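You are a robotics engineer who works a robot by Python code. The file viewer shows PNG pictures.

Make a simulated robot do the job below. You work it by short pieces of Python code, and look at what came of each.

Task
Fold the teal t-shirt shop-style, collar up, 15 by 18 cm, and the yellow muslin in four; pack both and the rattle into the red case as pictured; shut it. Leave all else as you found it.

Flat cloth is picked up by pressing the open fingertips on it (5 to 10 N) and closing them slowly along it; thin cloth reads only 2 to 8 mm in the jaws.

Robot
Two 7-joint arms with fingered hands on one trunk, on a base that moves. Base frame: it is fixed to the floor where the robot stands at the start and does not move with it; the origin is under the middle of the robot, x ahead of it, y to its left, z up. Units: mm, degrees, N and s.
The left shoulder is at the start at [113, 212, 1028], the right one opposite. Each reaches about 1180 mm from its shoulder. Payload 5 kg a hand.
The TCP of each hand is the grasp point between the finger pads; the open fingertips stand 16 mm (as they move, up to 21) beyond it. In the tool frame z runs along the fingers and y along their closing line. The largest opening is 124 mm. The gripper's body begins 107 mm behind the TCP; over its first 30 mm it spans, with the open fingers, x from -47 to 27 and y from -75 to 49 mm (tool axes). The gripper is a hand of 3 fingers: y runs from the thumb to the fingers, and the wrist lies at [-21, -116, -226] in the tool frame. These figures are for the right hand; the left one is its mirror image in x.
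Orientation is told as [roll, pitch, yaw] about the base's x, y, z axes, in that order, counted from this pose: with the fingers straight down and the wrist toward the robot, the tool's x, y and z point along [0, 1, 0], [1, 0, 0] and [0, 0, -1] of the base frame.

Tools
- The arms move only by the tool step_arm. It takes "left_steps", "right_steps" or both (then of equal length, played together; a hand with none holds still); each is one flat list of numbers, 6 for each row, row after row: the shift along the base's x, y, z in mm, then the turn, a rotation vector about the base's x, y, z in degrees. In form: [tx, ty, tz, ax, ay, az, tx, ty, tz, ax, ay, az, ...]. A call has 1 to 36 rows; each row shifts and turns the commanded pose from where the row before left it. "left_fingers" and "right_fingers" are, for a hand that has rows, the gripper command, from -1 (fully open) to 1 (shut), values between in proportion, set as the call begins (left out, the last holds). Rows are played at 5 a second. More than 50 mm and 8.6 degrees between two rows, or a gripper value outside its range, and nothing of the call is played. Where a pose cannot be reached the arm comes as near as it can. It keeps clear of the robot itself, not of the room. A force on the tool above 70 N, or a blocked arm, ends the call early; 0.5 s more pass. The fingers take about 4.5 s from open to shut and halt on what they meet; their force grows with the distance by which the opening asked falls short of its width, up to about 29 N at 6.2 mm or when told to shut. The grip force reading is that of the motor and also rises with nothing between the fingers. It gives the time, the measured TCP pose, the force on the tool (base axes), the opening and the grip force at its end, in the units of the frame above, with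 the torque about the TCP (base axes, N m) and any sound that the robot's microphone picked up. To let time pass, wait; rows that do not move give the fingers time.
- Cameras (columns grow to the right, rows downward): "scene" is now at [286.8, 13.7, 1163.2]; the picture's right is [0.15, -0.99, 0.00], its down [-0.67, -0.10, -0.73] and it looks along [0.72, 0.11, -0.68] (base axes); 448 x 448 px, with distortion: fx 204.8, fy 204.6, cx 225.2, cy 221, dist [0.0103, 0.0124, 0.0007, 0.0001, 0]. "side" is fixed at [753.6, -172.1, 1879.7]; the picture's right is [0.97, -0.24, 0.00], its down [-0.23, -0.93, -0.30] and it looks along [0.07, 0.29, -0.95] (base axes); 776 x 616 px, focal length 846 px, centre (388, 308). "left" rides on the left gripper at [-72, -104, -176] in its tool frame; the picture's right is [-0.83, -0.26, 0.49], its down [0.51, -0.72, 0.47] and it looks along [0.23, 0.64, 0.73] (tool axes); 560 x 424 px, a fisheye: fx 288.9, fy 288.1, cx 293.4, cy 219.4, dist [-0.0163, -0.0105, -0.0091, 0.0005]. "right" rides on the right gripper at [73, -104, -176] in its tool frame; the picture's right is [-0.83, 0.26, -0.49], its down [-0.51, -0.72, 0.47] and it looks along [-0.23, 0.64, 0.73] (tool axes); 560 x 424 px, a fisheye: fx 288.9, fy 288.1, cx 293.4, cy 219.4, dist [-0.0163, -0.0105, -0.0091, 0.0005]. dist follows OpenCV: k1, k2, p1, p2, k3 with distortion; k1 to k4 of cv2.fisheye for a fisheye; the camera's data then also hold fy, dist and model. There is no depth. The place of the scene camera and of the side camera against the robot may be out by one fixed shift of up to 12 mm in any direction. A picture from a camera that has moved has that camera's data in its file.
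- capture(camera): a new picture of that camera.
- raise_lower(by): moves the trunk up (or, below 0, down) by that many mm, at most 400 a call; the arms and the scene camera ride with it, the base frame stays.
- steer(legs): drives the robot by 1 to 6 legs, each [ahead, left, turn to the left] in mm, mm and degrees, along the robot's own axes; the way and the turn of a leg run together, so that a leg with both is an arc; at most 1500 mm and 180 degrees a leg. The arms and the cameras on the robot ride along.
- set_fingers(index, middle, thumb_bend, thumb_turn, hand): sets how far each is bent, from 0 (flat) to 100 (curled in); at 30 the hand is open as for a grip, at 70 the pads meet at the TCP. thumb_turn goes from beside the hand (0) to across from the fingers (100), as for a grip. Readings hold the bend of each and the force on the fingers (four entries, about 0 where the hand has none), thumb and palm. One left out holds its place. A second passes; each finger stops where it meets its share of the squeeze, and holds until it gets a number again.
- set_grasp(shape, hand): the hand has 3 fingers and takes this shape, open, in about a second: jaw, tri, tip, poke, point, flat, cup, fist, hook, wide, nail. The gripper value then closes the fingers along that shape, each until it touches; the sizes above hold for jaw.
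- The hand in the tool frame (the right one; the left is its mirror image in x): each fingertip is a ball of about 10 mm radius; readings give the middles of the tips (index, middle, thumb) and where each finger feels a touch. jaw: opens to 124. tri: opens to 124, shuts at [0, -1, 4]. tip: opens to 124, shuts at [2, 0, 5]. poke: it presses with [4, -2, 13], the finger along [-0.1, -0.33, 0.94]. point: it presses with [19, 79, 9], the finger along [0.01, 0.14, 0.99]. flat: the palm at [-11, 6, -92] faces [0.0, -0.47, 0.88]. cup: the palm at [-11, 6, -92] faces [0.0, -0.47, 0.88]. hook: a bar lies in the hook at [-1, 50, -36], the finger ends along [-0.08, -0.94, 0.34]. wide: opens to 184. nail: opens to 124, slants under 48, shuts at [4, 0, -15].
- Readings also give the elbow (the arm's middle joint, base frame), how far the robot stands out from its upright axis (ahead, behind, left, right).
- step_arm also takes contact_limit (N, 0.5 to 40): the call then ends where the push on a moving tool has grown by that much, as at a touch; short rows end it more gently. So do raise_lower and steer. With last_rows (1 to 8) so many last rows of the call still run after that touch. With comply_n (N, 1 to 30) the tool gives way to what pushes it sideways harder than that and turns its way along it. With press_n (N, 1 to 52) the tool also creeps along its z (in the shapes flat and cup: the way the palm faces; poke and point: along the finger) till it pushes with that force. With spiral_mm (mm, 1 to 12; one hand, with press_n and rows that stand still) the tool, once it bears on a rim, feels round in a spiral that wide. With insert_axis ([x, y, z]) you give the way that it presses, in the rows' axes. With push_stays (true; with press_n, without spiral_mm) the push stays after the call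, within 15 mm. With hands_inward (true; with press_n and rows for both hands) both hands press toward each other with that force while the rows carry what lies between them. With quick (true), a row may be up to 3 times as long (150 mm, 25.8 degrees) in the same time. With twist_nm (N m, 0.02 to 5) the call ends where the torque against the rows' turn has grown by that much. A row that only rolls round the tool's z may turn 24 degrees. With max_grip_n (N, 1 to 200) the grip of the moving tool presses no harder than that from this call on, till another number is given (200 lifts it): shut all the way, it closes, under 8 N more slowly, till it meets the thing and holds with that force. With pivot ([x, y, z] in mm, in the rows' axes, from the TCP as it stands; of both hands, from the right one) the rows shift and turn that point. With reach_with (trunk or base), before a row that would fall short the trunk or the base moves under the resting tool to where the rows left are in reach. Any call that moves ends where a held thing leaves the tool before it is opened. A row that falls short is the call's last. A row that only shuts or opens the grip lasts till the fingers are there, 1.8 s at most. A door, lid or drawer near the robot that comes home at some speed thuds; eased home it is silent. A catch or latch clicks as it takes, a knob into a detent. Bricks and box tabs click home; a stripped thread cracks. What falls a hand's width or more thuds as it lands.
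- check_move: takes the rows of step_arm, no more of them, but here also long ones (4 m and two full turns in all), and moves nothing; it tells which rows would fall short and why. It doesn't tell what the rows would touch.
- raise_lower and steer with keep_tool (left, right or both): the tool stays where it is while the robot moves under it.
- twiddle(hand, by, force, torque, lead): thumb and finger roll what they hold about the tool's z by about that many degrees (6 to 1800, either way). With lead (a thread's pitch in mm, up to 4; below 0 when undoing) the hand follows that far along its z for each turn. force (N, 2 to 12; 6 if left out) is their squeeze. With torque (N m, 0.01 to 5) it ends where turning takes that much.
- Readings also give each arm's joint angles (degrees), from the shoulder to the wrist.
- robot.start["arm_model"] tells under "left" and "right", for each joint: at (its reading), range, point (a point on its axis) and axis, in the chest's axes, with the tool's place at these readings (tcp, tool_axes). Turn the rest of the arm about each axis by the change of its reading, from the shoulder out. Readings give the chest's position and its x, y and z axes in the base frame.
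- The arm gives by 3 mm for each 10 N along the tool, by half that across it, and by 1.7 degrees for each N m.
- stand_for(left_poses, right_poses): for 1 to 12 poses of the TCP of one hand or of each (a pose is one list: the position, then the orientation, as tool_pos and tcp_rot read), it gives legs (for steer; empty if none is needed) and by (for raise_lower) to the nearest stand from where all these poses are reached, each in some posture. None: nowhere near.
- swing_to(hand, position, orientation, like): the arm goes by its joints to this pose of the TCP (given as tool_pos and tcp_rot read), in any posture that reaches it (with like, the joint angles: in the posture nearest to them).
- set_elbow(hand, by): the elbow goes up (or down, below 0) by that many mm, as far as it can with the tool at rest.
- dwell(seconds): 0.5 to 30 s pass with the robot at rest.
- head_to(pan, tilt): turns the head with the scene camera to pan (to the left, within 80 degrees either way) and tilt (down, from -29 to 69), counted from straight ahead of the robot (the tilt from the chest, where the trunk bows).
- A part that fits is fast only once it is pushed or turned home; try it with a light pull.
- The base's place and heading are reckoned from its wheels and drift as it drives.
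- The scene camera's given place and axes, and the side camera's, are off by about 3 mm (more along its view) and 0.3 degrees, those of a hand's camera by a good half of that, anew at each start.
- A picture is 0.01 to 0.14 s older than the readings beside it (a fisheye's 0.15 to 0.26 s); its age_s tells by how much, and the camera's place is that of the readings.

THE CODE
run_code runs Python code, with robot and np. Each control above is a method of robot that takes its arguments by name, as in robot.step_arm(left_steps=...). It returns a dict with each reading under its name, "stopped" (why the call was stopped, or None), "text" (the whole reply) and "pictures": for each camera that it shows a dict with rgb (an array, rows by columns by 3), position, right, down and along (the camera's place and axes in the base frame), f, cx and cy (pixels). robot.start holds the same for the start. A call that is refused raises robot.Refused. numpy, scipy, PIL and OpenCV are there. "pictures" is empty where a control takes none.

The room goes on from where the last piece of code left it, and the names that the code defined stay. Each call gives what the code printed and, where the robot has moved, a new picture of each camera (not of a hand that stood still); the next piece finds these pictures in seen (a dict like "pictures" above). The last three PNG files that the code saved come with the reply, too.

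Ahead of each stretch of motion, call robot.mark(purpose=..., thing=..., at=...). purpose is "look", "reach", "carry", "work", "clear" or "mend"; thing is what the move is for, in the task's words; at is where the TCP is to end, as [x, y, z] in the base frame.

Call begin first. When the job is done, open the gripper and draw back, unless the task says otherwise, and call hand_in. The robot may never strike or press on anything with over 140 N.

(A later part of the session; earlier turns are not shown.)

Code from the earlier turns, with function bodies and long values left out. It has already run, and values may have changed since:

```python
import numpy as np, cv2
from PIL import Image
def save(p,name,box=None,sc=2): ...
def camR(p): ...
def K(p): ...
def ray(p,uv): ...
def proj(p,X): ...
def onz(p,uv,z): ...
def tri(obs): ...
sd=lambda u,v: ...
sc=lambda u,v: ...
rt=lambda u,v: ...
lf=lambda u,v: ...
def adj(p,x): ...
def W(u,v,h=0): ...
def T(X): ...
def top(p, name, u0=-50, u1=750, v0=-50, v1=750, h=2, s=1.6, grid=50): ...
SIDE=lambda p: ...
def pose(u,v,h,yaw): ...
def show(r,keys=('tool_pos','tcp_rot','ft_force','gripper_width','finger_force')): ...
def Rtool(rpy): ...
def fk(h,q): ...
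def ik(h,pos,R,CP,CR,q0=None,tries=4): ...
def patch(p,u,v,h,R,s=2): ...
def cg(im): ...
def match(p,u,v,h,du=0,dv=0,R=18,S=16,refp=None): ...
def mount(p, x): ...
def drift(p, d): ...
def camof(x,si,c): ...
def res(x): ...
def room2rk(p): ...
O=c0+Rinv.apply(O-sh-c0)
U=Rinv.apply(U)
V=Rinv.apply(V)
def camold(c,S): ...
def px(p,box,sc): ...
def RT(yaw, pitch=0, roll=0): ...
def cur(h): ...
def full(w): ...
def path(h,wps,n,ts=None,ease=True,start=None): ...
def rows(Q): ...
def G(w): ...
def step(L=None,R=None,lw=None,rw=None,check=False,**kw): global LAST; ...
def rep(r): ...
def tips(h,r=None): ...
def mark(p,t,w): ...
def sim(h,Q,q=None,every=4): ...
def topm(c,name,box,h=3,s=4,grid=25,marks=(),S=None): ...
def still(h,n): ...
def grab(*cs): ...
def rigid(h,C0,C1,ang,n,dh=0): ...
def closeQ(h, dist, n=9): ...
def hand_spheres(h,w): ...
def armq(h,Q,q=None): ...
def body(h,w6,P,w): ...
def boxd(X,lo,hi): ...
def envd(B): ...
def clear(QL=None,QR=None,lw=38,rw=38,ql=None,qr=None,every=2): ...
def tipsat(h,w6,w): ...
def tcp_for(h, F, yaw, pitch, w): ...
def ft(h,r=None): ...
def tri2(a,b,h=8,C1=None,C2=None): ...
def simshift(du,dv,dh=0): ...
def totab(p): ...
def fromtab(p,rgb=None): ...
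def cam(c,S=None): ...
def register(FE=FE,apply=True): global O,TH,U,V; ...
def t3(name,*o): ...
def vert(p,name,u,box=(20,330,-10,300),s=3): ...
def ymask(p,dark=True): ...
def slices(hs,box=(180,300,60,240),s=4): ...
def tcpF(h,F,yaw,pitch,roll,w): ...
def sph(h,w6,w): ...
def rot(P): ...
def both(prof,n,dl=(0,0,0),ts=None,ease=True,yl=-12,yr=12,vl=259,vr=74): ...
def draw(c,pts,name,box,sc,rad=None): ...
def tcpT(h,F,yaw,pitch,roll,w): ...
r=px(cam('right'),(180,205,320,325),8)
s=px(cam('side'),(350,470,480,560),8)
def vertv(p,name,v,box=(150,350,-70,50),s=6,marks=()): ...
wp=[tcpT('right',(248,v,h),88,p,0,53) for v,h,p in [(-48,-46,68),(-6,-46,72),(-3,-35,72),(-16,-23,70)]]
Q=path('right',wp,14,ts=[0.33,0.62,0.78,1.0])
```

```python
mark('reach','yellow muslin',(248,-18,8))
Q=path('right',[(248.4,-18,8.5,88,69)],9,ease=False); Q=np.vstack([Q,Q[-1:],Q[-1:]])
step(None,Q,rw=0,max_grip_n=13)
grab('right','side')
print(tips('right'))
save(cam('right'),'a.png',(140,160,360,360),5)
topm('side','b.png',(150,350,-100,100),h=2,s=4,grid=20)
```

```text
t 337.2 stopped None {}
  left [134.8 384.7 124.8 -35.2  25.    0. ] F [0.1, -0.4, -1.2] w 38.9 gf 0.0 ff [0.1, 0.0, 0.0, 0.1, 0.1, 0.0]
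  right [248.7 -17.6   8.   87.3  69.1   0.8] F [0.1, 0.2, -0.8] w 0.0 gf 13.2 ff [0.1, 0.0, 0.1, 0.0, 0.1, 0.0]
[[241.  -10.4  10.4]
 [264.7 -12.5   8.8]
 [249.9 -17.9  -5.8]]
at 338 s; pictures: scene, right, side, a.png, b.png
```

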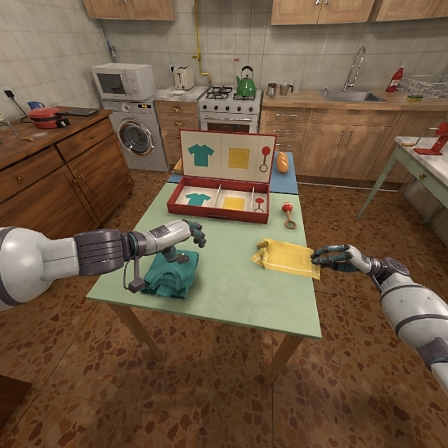

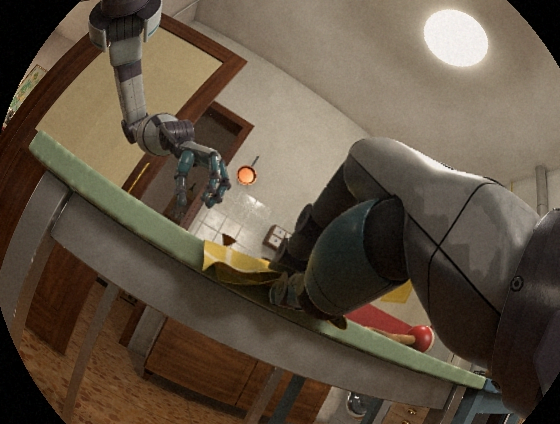

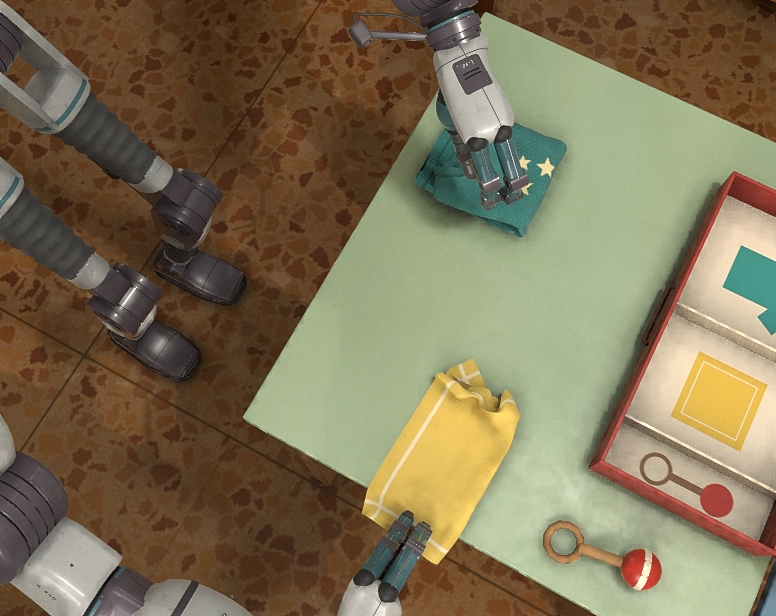

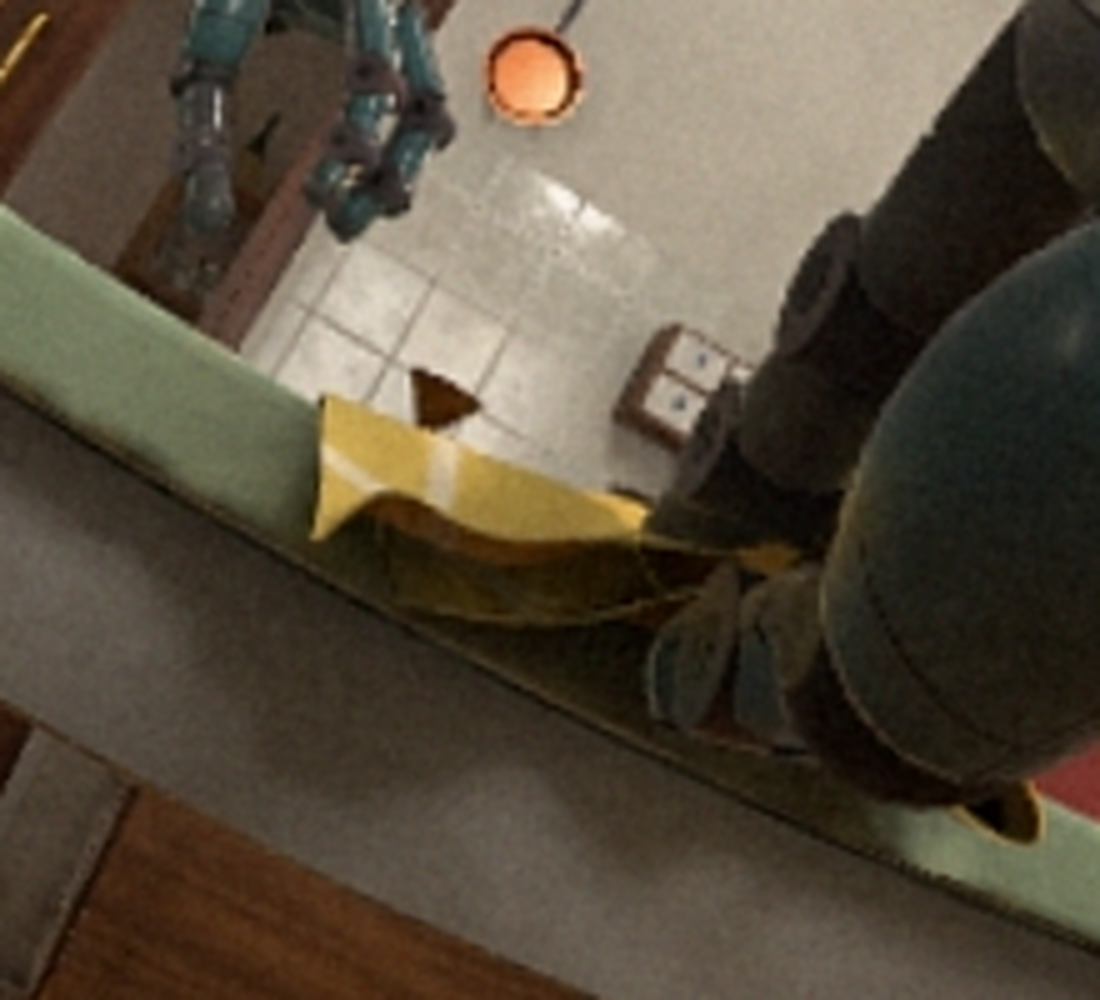

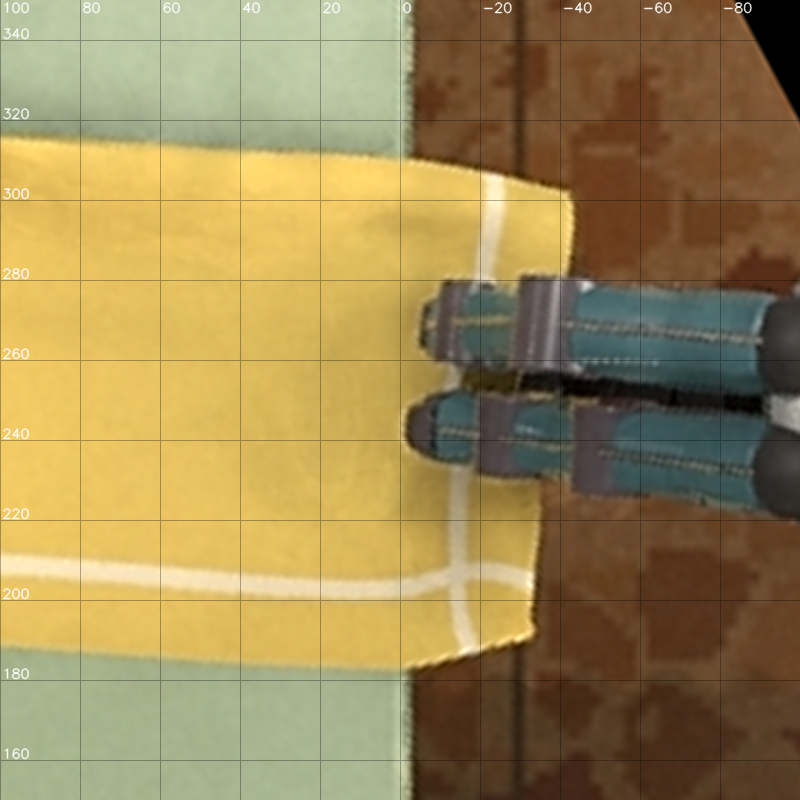

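```python
Q=path('right',[(248,-16,60,88,62),(246,-5,170,88,45),(244,8,262,88,32)],16)
clear(None,Q,39,0)
mark('work','yellow muslin',(244,8,262))
step(None,Q)
grab('right','left','side','scene')
save(cam('right'),'a.png',None,2)
save(cam('left'),'b.png',(330,30,520,220),6)
save(cam('scene'),'c.png',(260,160,400,300),7)
```

```text
{'hands': (329, (2, 1), 14)}
t 341.3 stopped None {}
  left [134.8 384.6 124.6 -35.2  25.    0. ] F [0.4, -0.5, -1.4] w 38.9 gf 0.2 ff [0.0, 0.0, 0.1, 0.0, 0.0, 0.1]
  right [244.3   7.1 261.3  87.8  31.6   0.1] F [-0.3, -0.4, -0.7] w 0.0 gf 12.9 ff [0.1, 0.1, 0.0, 0.1, 0.0, 0.1]
at 342 s; pictures: scene, right, side, a.png, b.png, c.png
```

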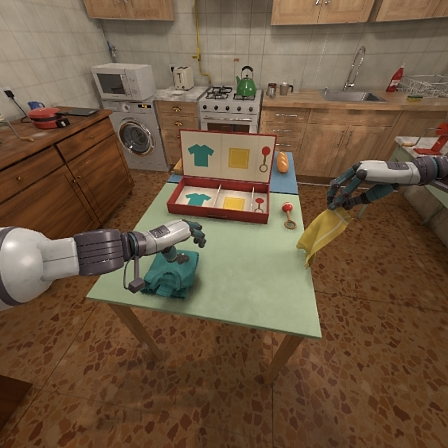

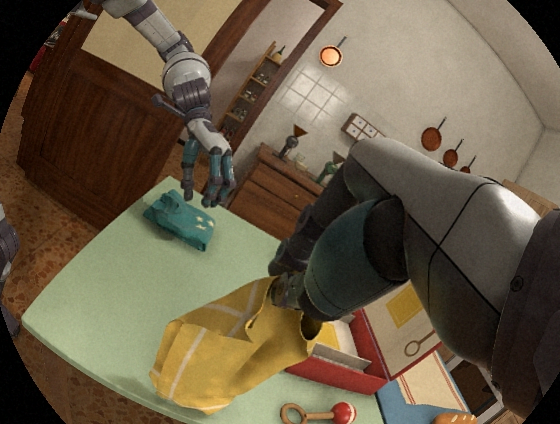

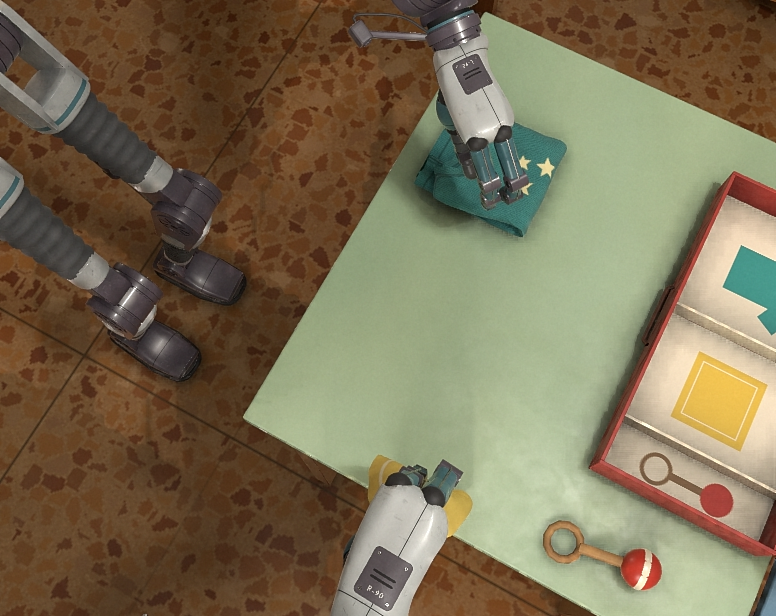

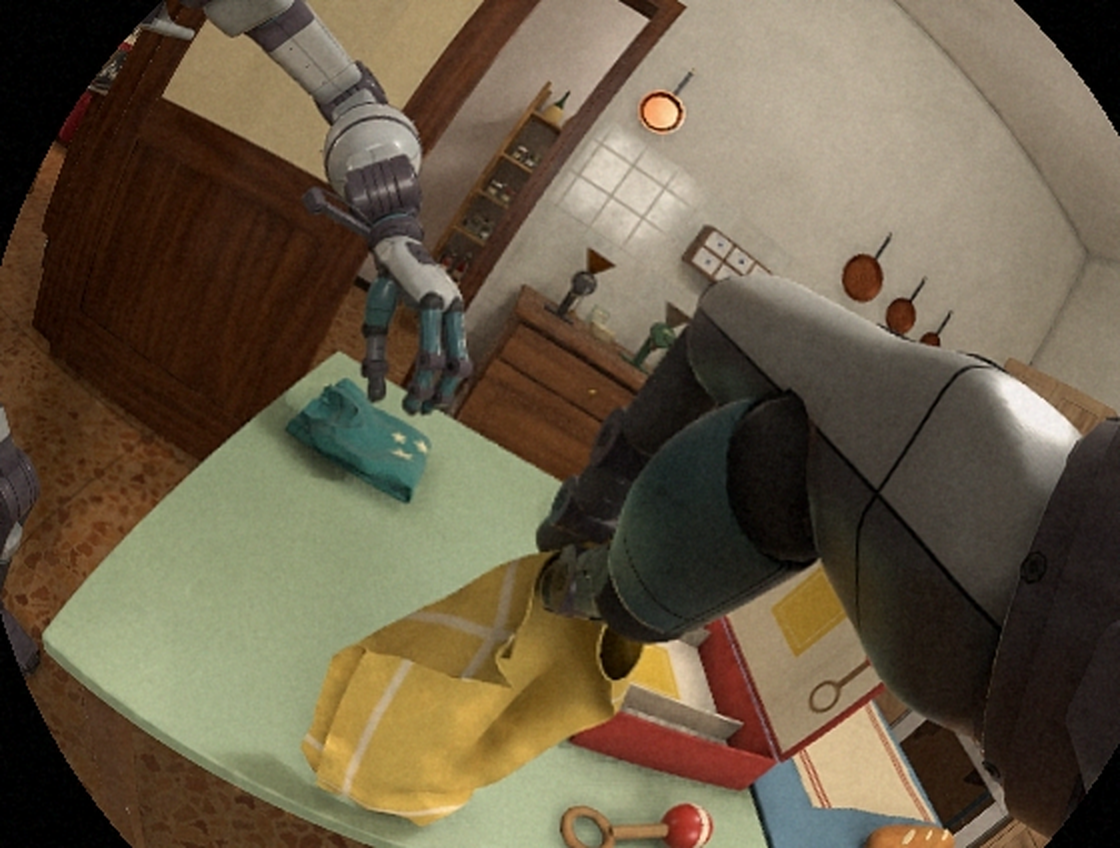

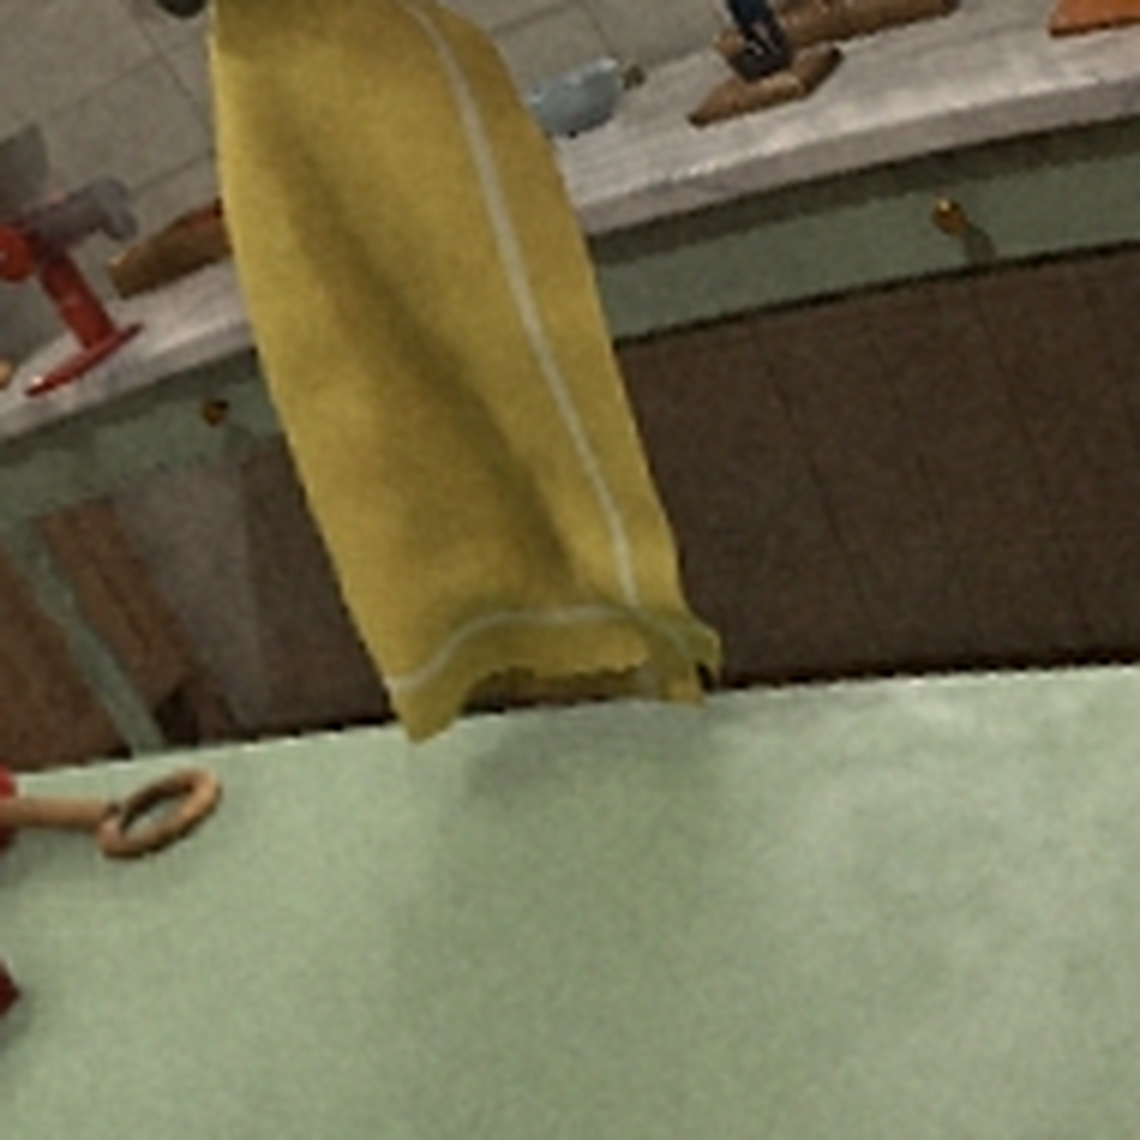

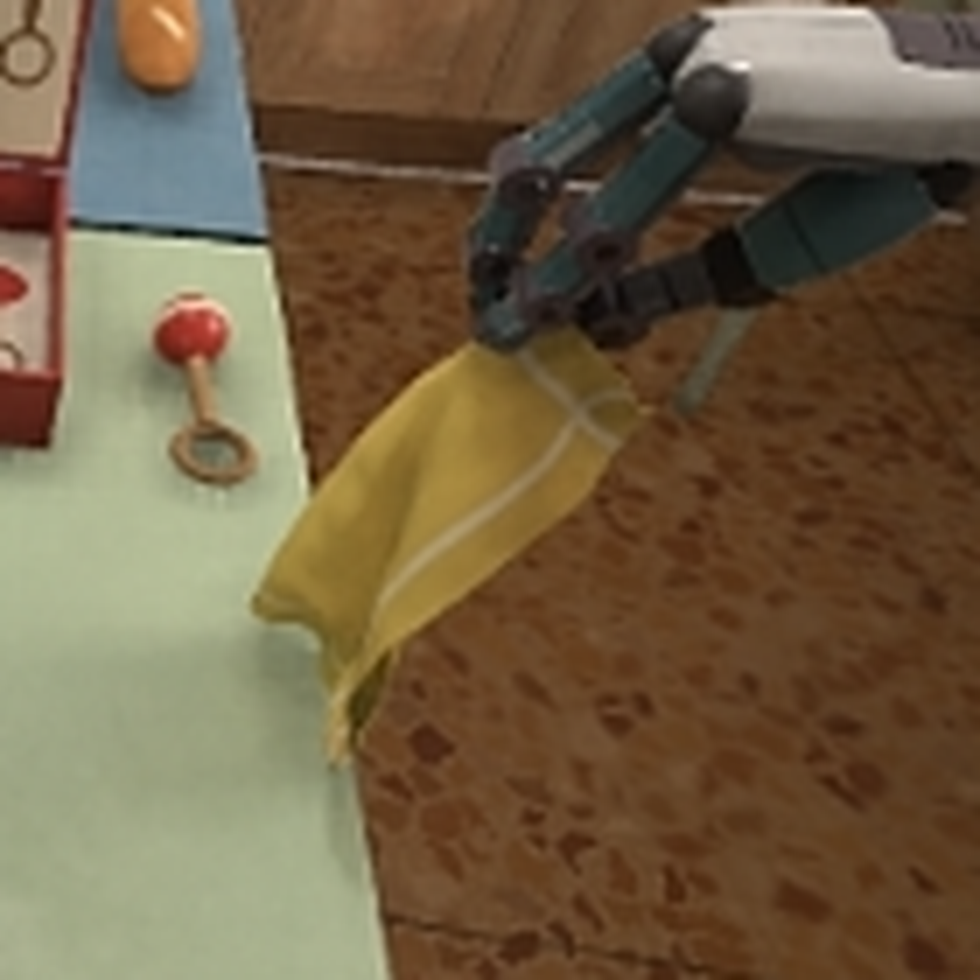

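```python
l=px(cam('left'),(330,30,520,220),6); s=px(cam('scene'),(260,160,400,300),7); r=px(cam('right'),(0,0,560,424),2)
t3('far corner',l(415,742),s(255,605),r(422,826))
t3('near corner',l(702,705),s(340,762))
t3('near corner2',l(702,705),r(303,748))
save(cam('right'),'a.png',(140,260,340,424),6)
save(cam('left'),'b.png',(340,0,500,170),7)
```

```text
far corner [301.  35.   7.] [array([7.1, 2.2]), array([1.6, 1.1]), array([12.5, -5.3])]
near corner [220.   5.  -1.] [array([1.6, 0.5]), array([-0.2, -0.9])]
near corner2 [196.  39.  19.] [array([2.8, 0. ]), array([ 3.6, -0.2])]
at 342 s; pictures: a.png, b.png
```

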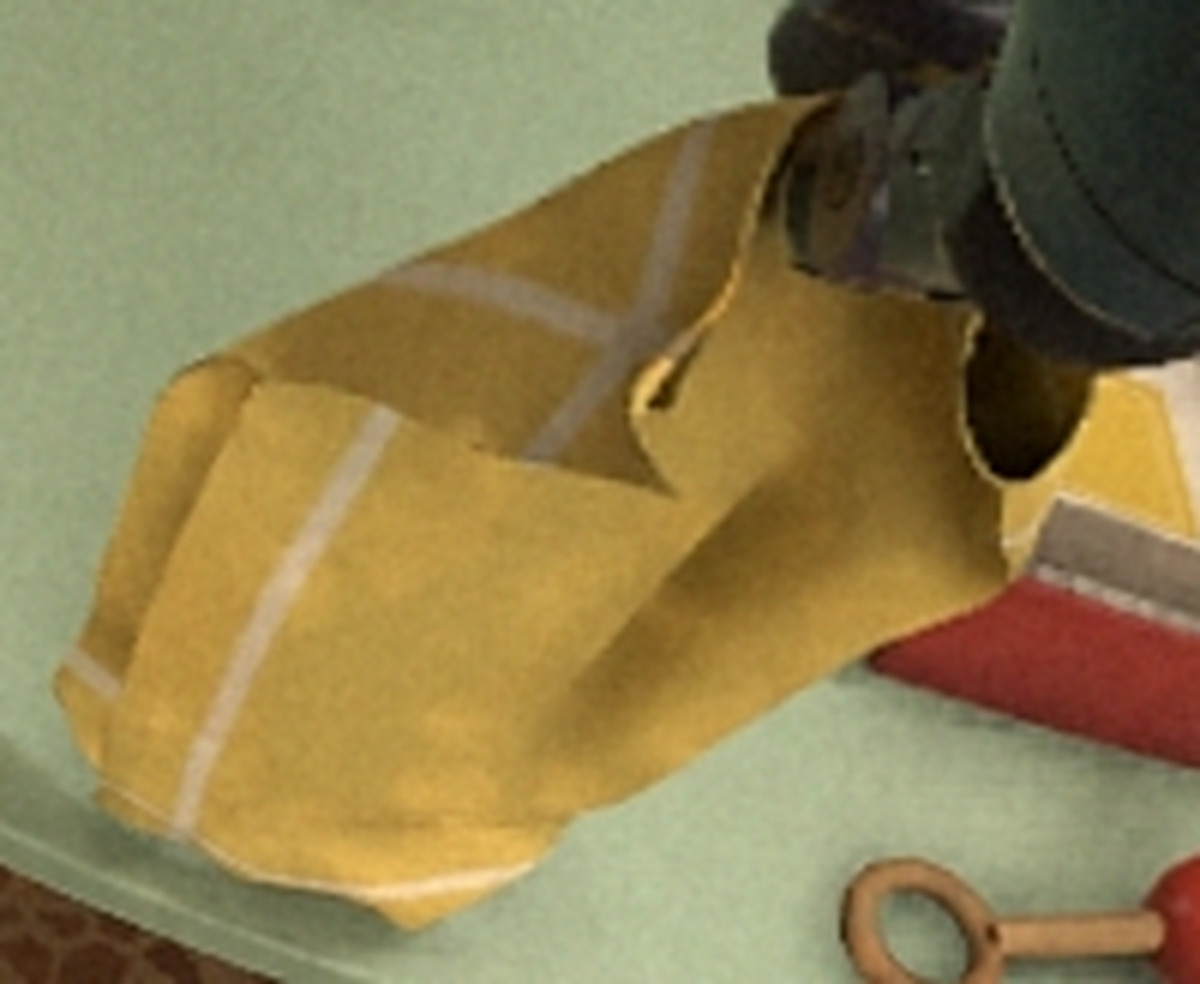

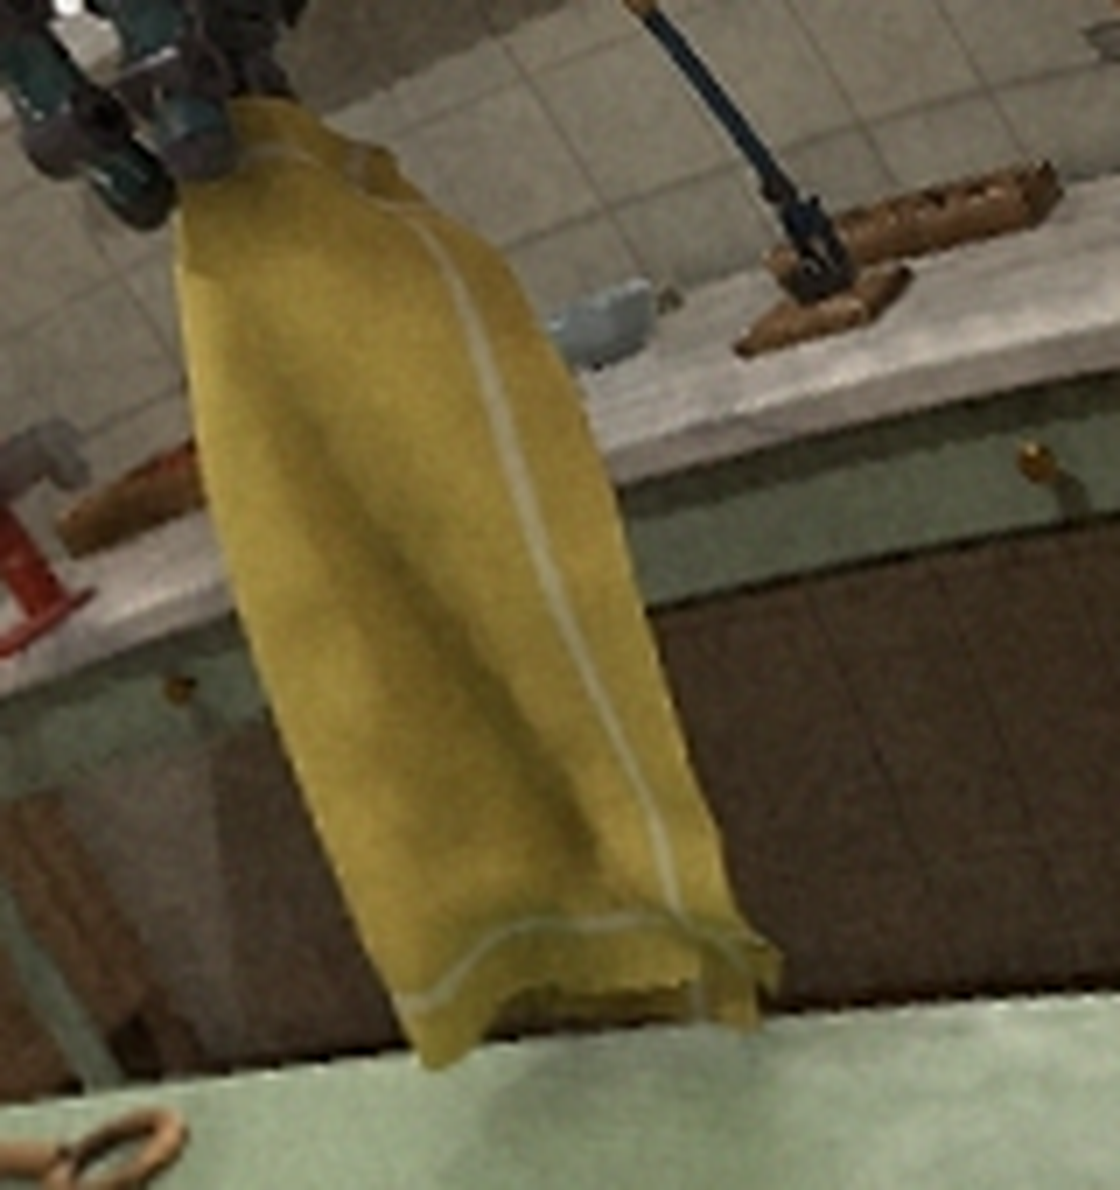

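```python
Q=path('right',[(244,14,240,88,32),(244,50,207,88,32),(244,88,172,88,33),(244,124,136,88,35),(244,140,112,88,38)],16)
clear(None,Q,39,0)
mark('work','yellow muslin',(244,140,112))
step(None,Q)
grab('right','left','side','scene')
save(cam('right'),'a.png',None,2)
save(cam('left'),'b.png',(330,60,520,250),6)
save(cam('scene'),'c.png',(230,190,350,310),8)
```

```text
{'hands': (192, (1, 1), 16)}
t 345.9 stopped None {}
  left [134.7 384.6 124.8 -35.2  25.    0. ] F [0.0, 0.0, -0.7] w 38.9 gf 0.1 ff [0.1, 0.1, 0.0, 0.0, 0.0, 0.1]
  right [243.8 140.1 112.1  87.9  37.9   0. ] F [0.2, -0.1, -0.6] w 0.0 gf 13.4 ff [0.0, 0.0, 0.1, 0.1, 0.0, 0.1]
at 346 s; pictures: scene, right, side, a.png, b.png, c.png
```

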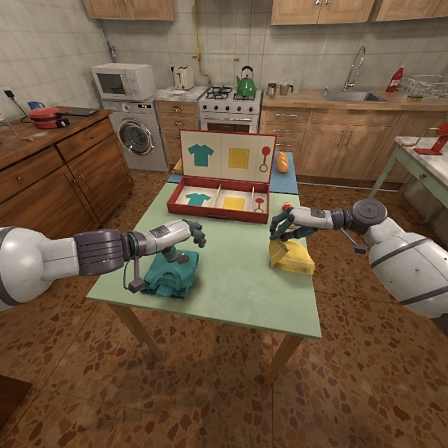

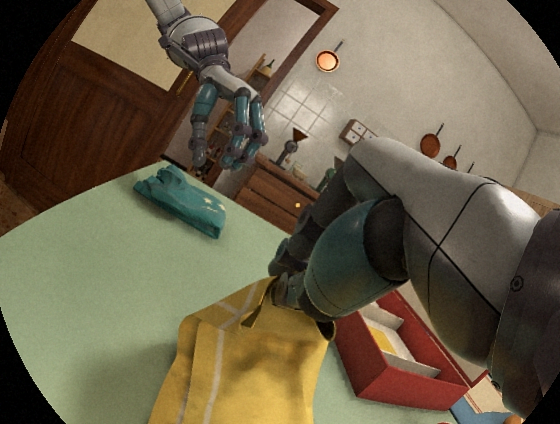

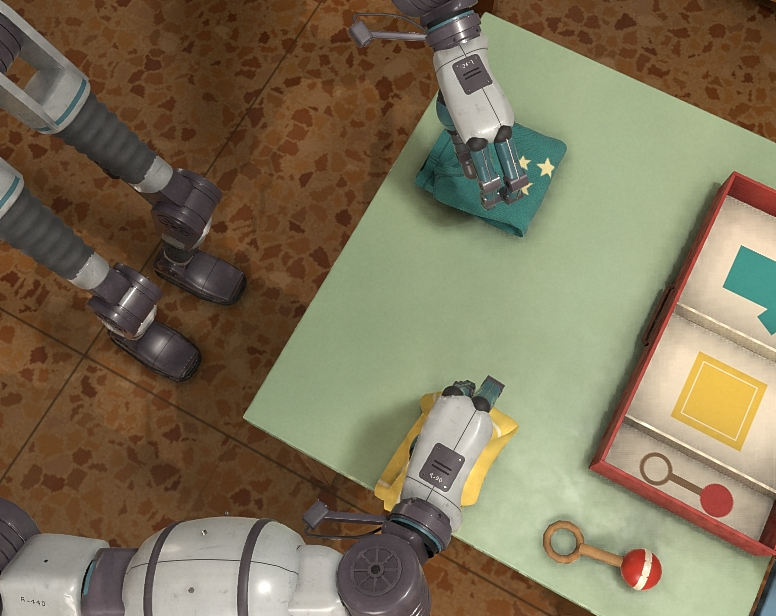

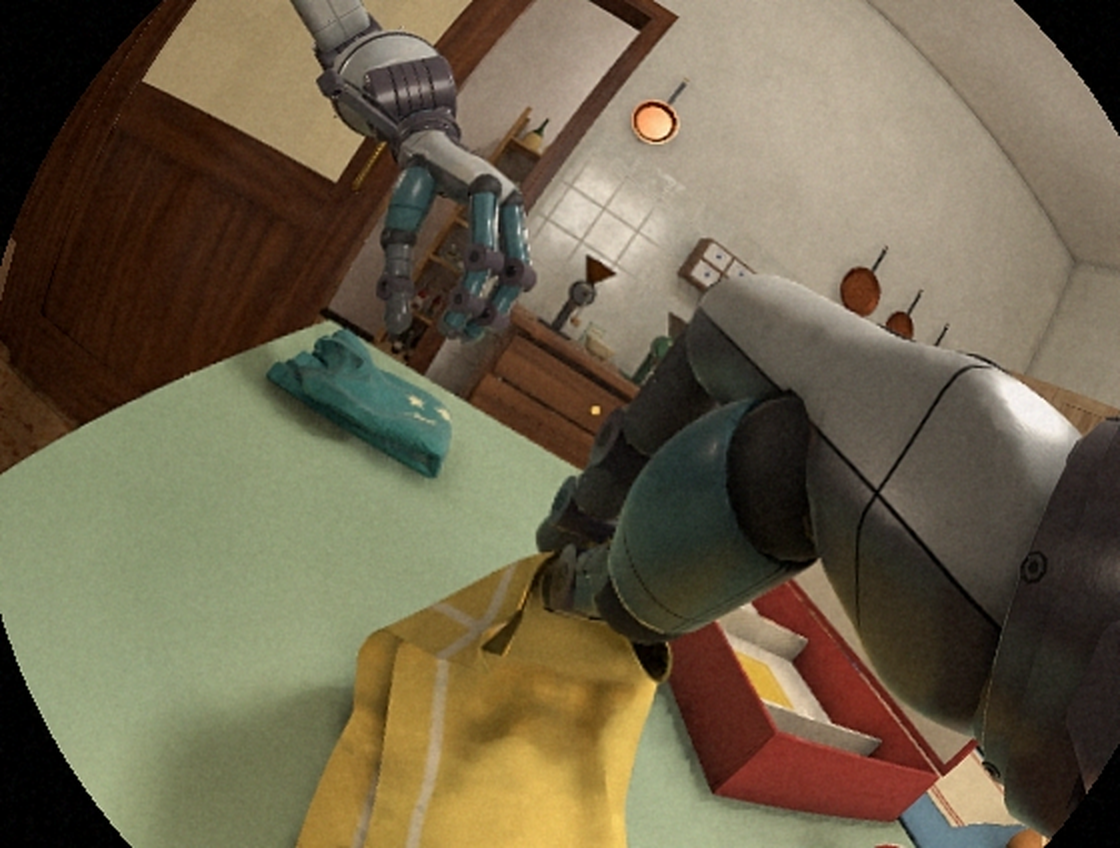

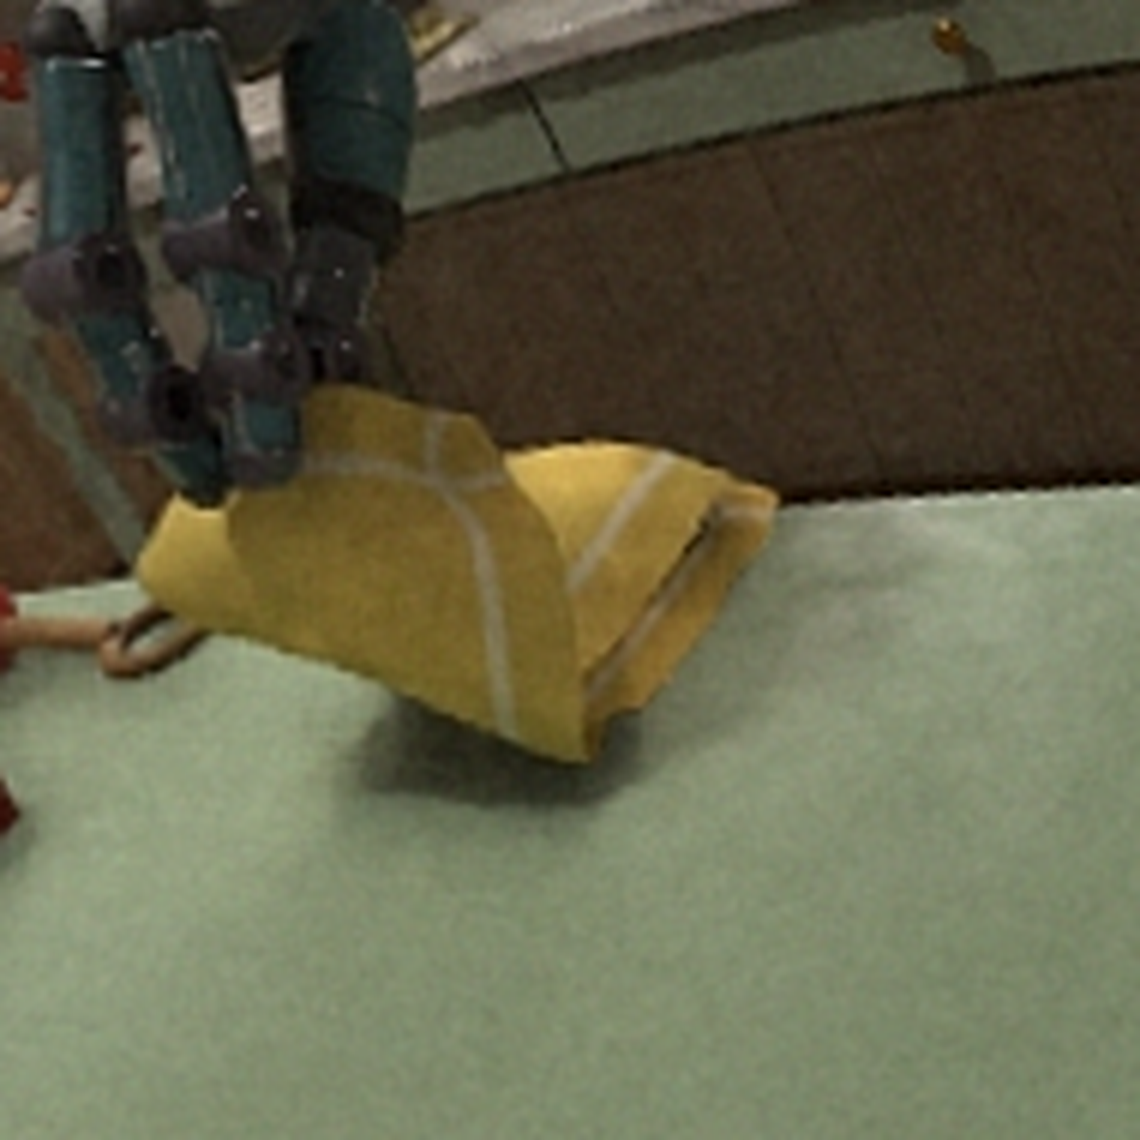

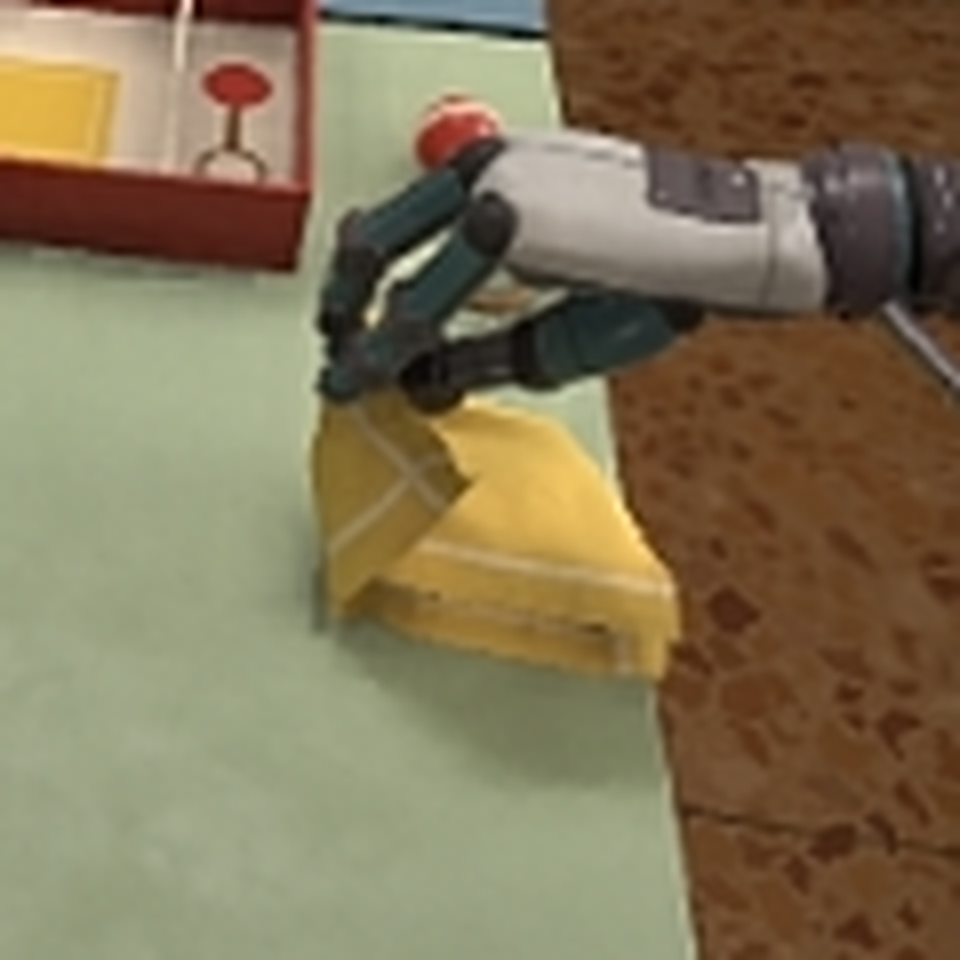

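```python
topm('scene','a.png',(150,370,-60,200),h=3,s=4,grid=20)
topm('side','b.png',(150,370,-60,200),h=3,s=4,grid=20)
topm('right','c.png',(150,370,-60,200),h=3,s=4,grid=20)
l=px(cam('left'),(330,60,520,250),6); s=px(cam('scene'),(230,190,350,310),8)
t3('stripe at crest',l(668,452),s(668,590))
t3('lower near corner',l(778,497),s(662,678))
t3('upper near corner',l(735,482),s(680,637))
t3('near loop',l(585,763),s(335,618))
```

```text
stripe at crest [230.  -7.  19.] [array([1.6, 0.4]), array([-0.2, -0.9])]
lower near corner [196.  -5.   1.] [array([1.4, 0.4]), array([-0.1, -0.8])]
upper near corner [216. -15.   2.] [array([0.8, 0.3]), array([-0.1, -0.5])]
near loop [199. 133.   7.] [array([1.8, 0.5]), array([-0.1, -0.8])]
at 346 s; pictures: a.png, b.png, c.png
```

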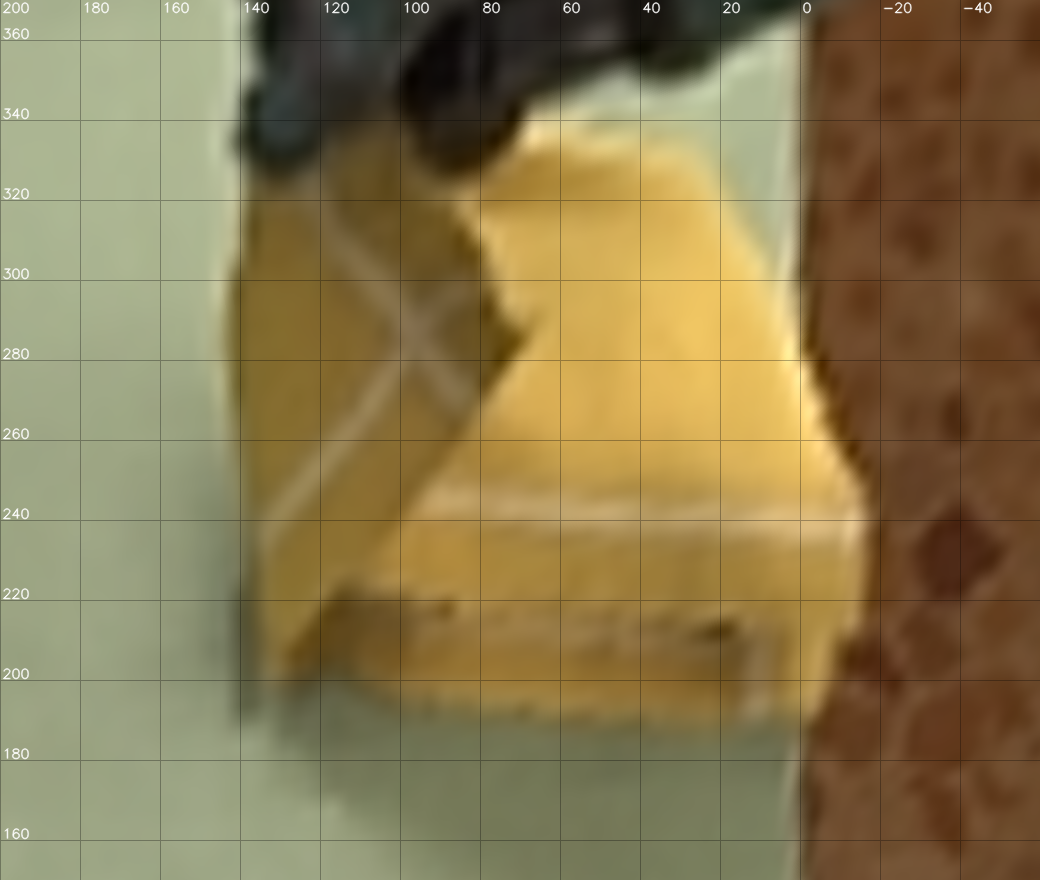

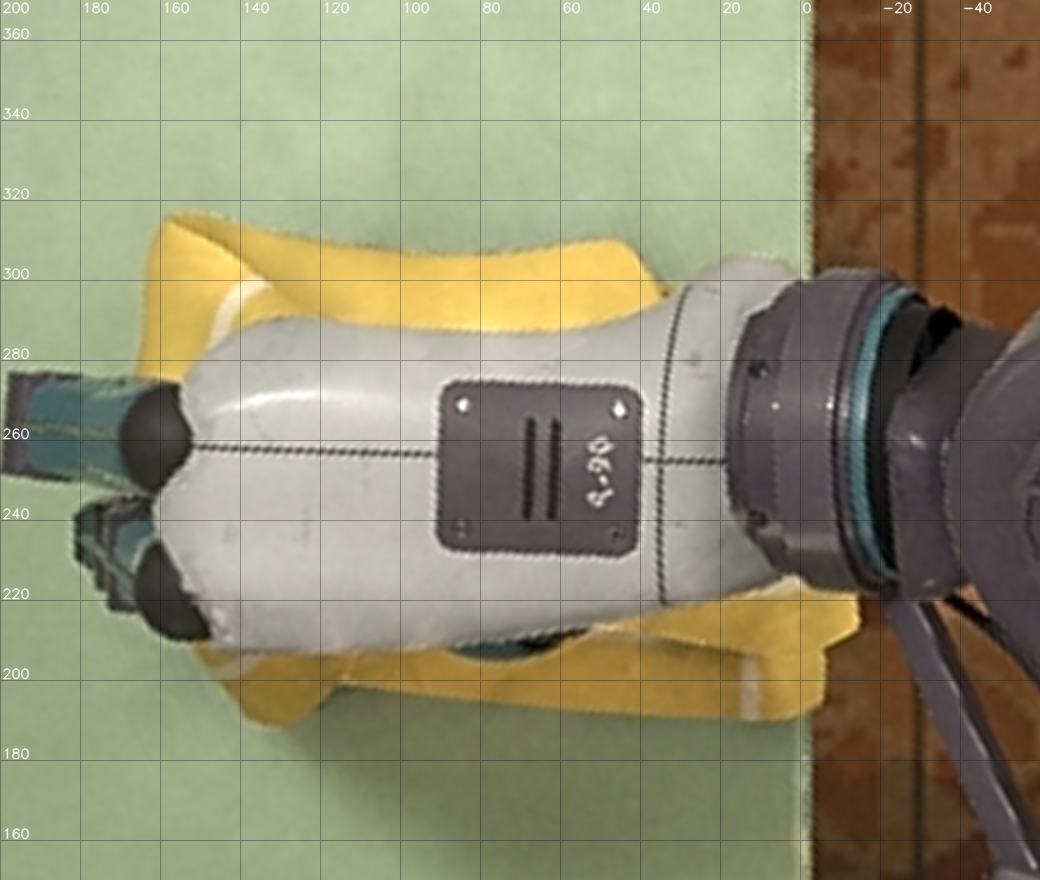

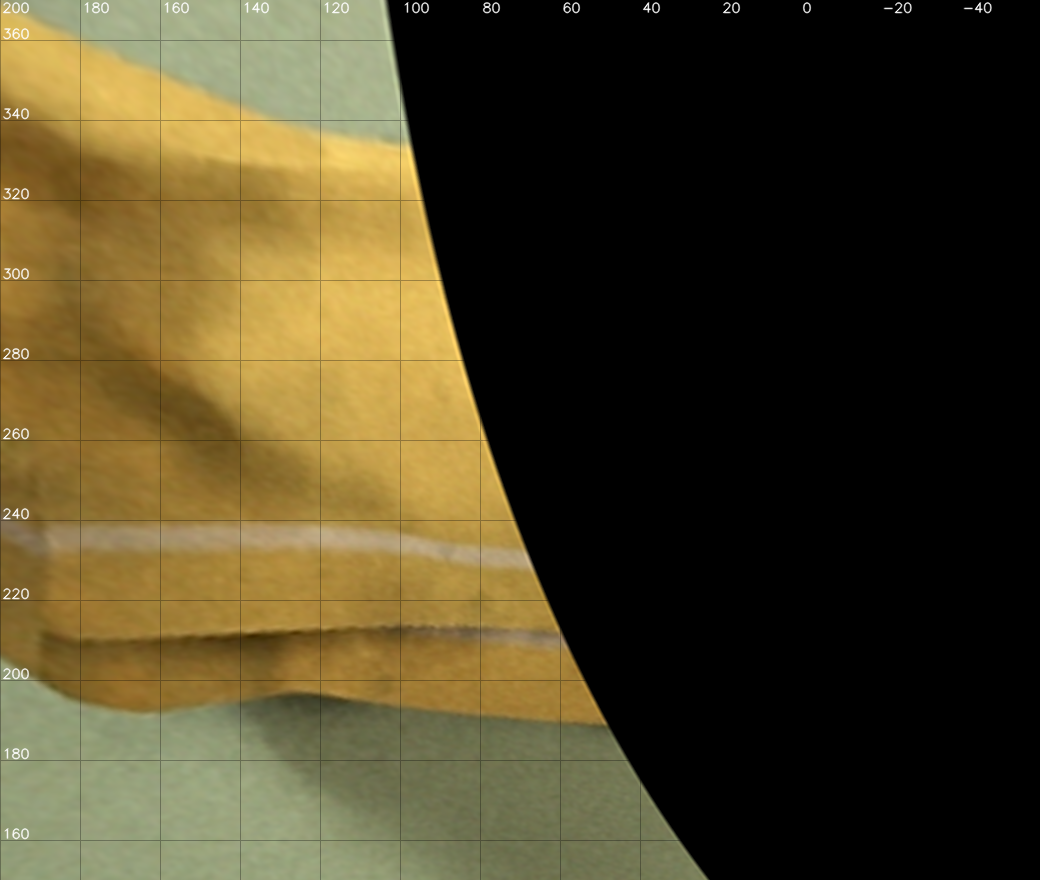

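```python
Q=path('right',[(244,95,180,88,35),(244,35,250,88,32),(244,-25,266,88,30),(244,-58,240,88,30),(244,-56,185,88,30)],22)
clear(None,Q,39,0); step(None,Q,check=True)
mark('mend','yellow muslin',(244,-56,185))
step(None,Q)
grab('right','left','side','scene')
save(cam('right'),'a.png',(100,230,360,424),4)
save(cam('left'),'b.png',(340,20,500,190),6)
save(cam('scene'),'c.png',(280,190,400,310),8)
```

```text
{'hands': (192, (1, 1), 0)}
right_steps 22 20.1 0.8
every row is in reach
t 350.7 stopped None {}
  left [134.8 384.6 124.8 -35.2  25.    0. ] F [-0.2, 0.0, -0.8] w 38.9 gf 0.2 ff [0.1, 0.0, 0.0, 0.0, 0.0, 0.0]
  right [243.8 -55.6 184.9  88.4  30.3   0.1] F [-0.1, -0.3, -0.8] w 0.0 gf 13.2 ff [0.0, 0.0, 0.1, 0.0, 0.1, 0.1]
at 352 s; pictures: scene, right, side, a.png, b.png, c.png
```

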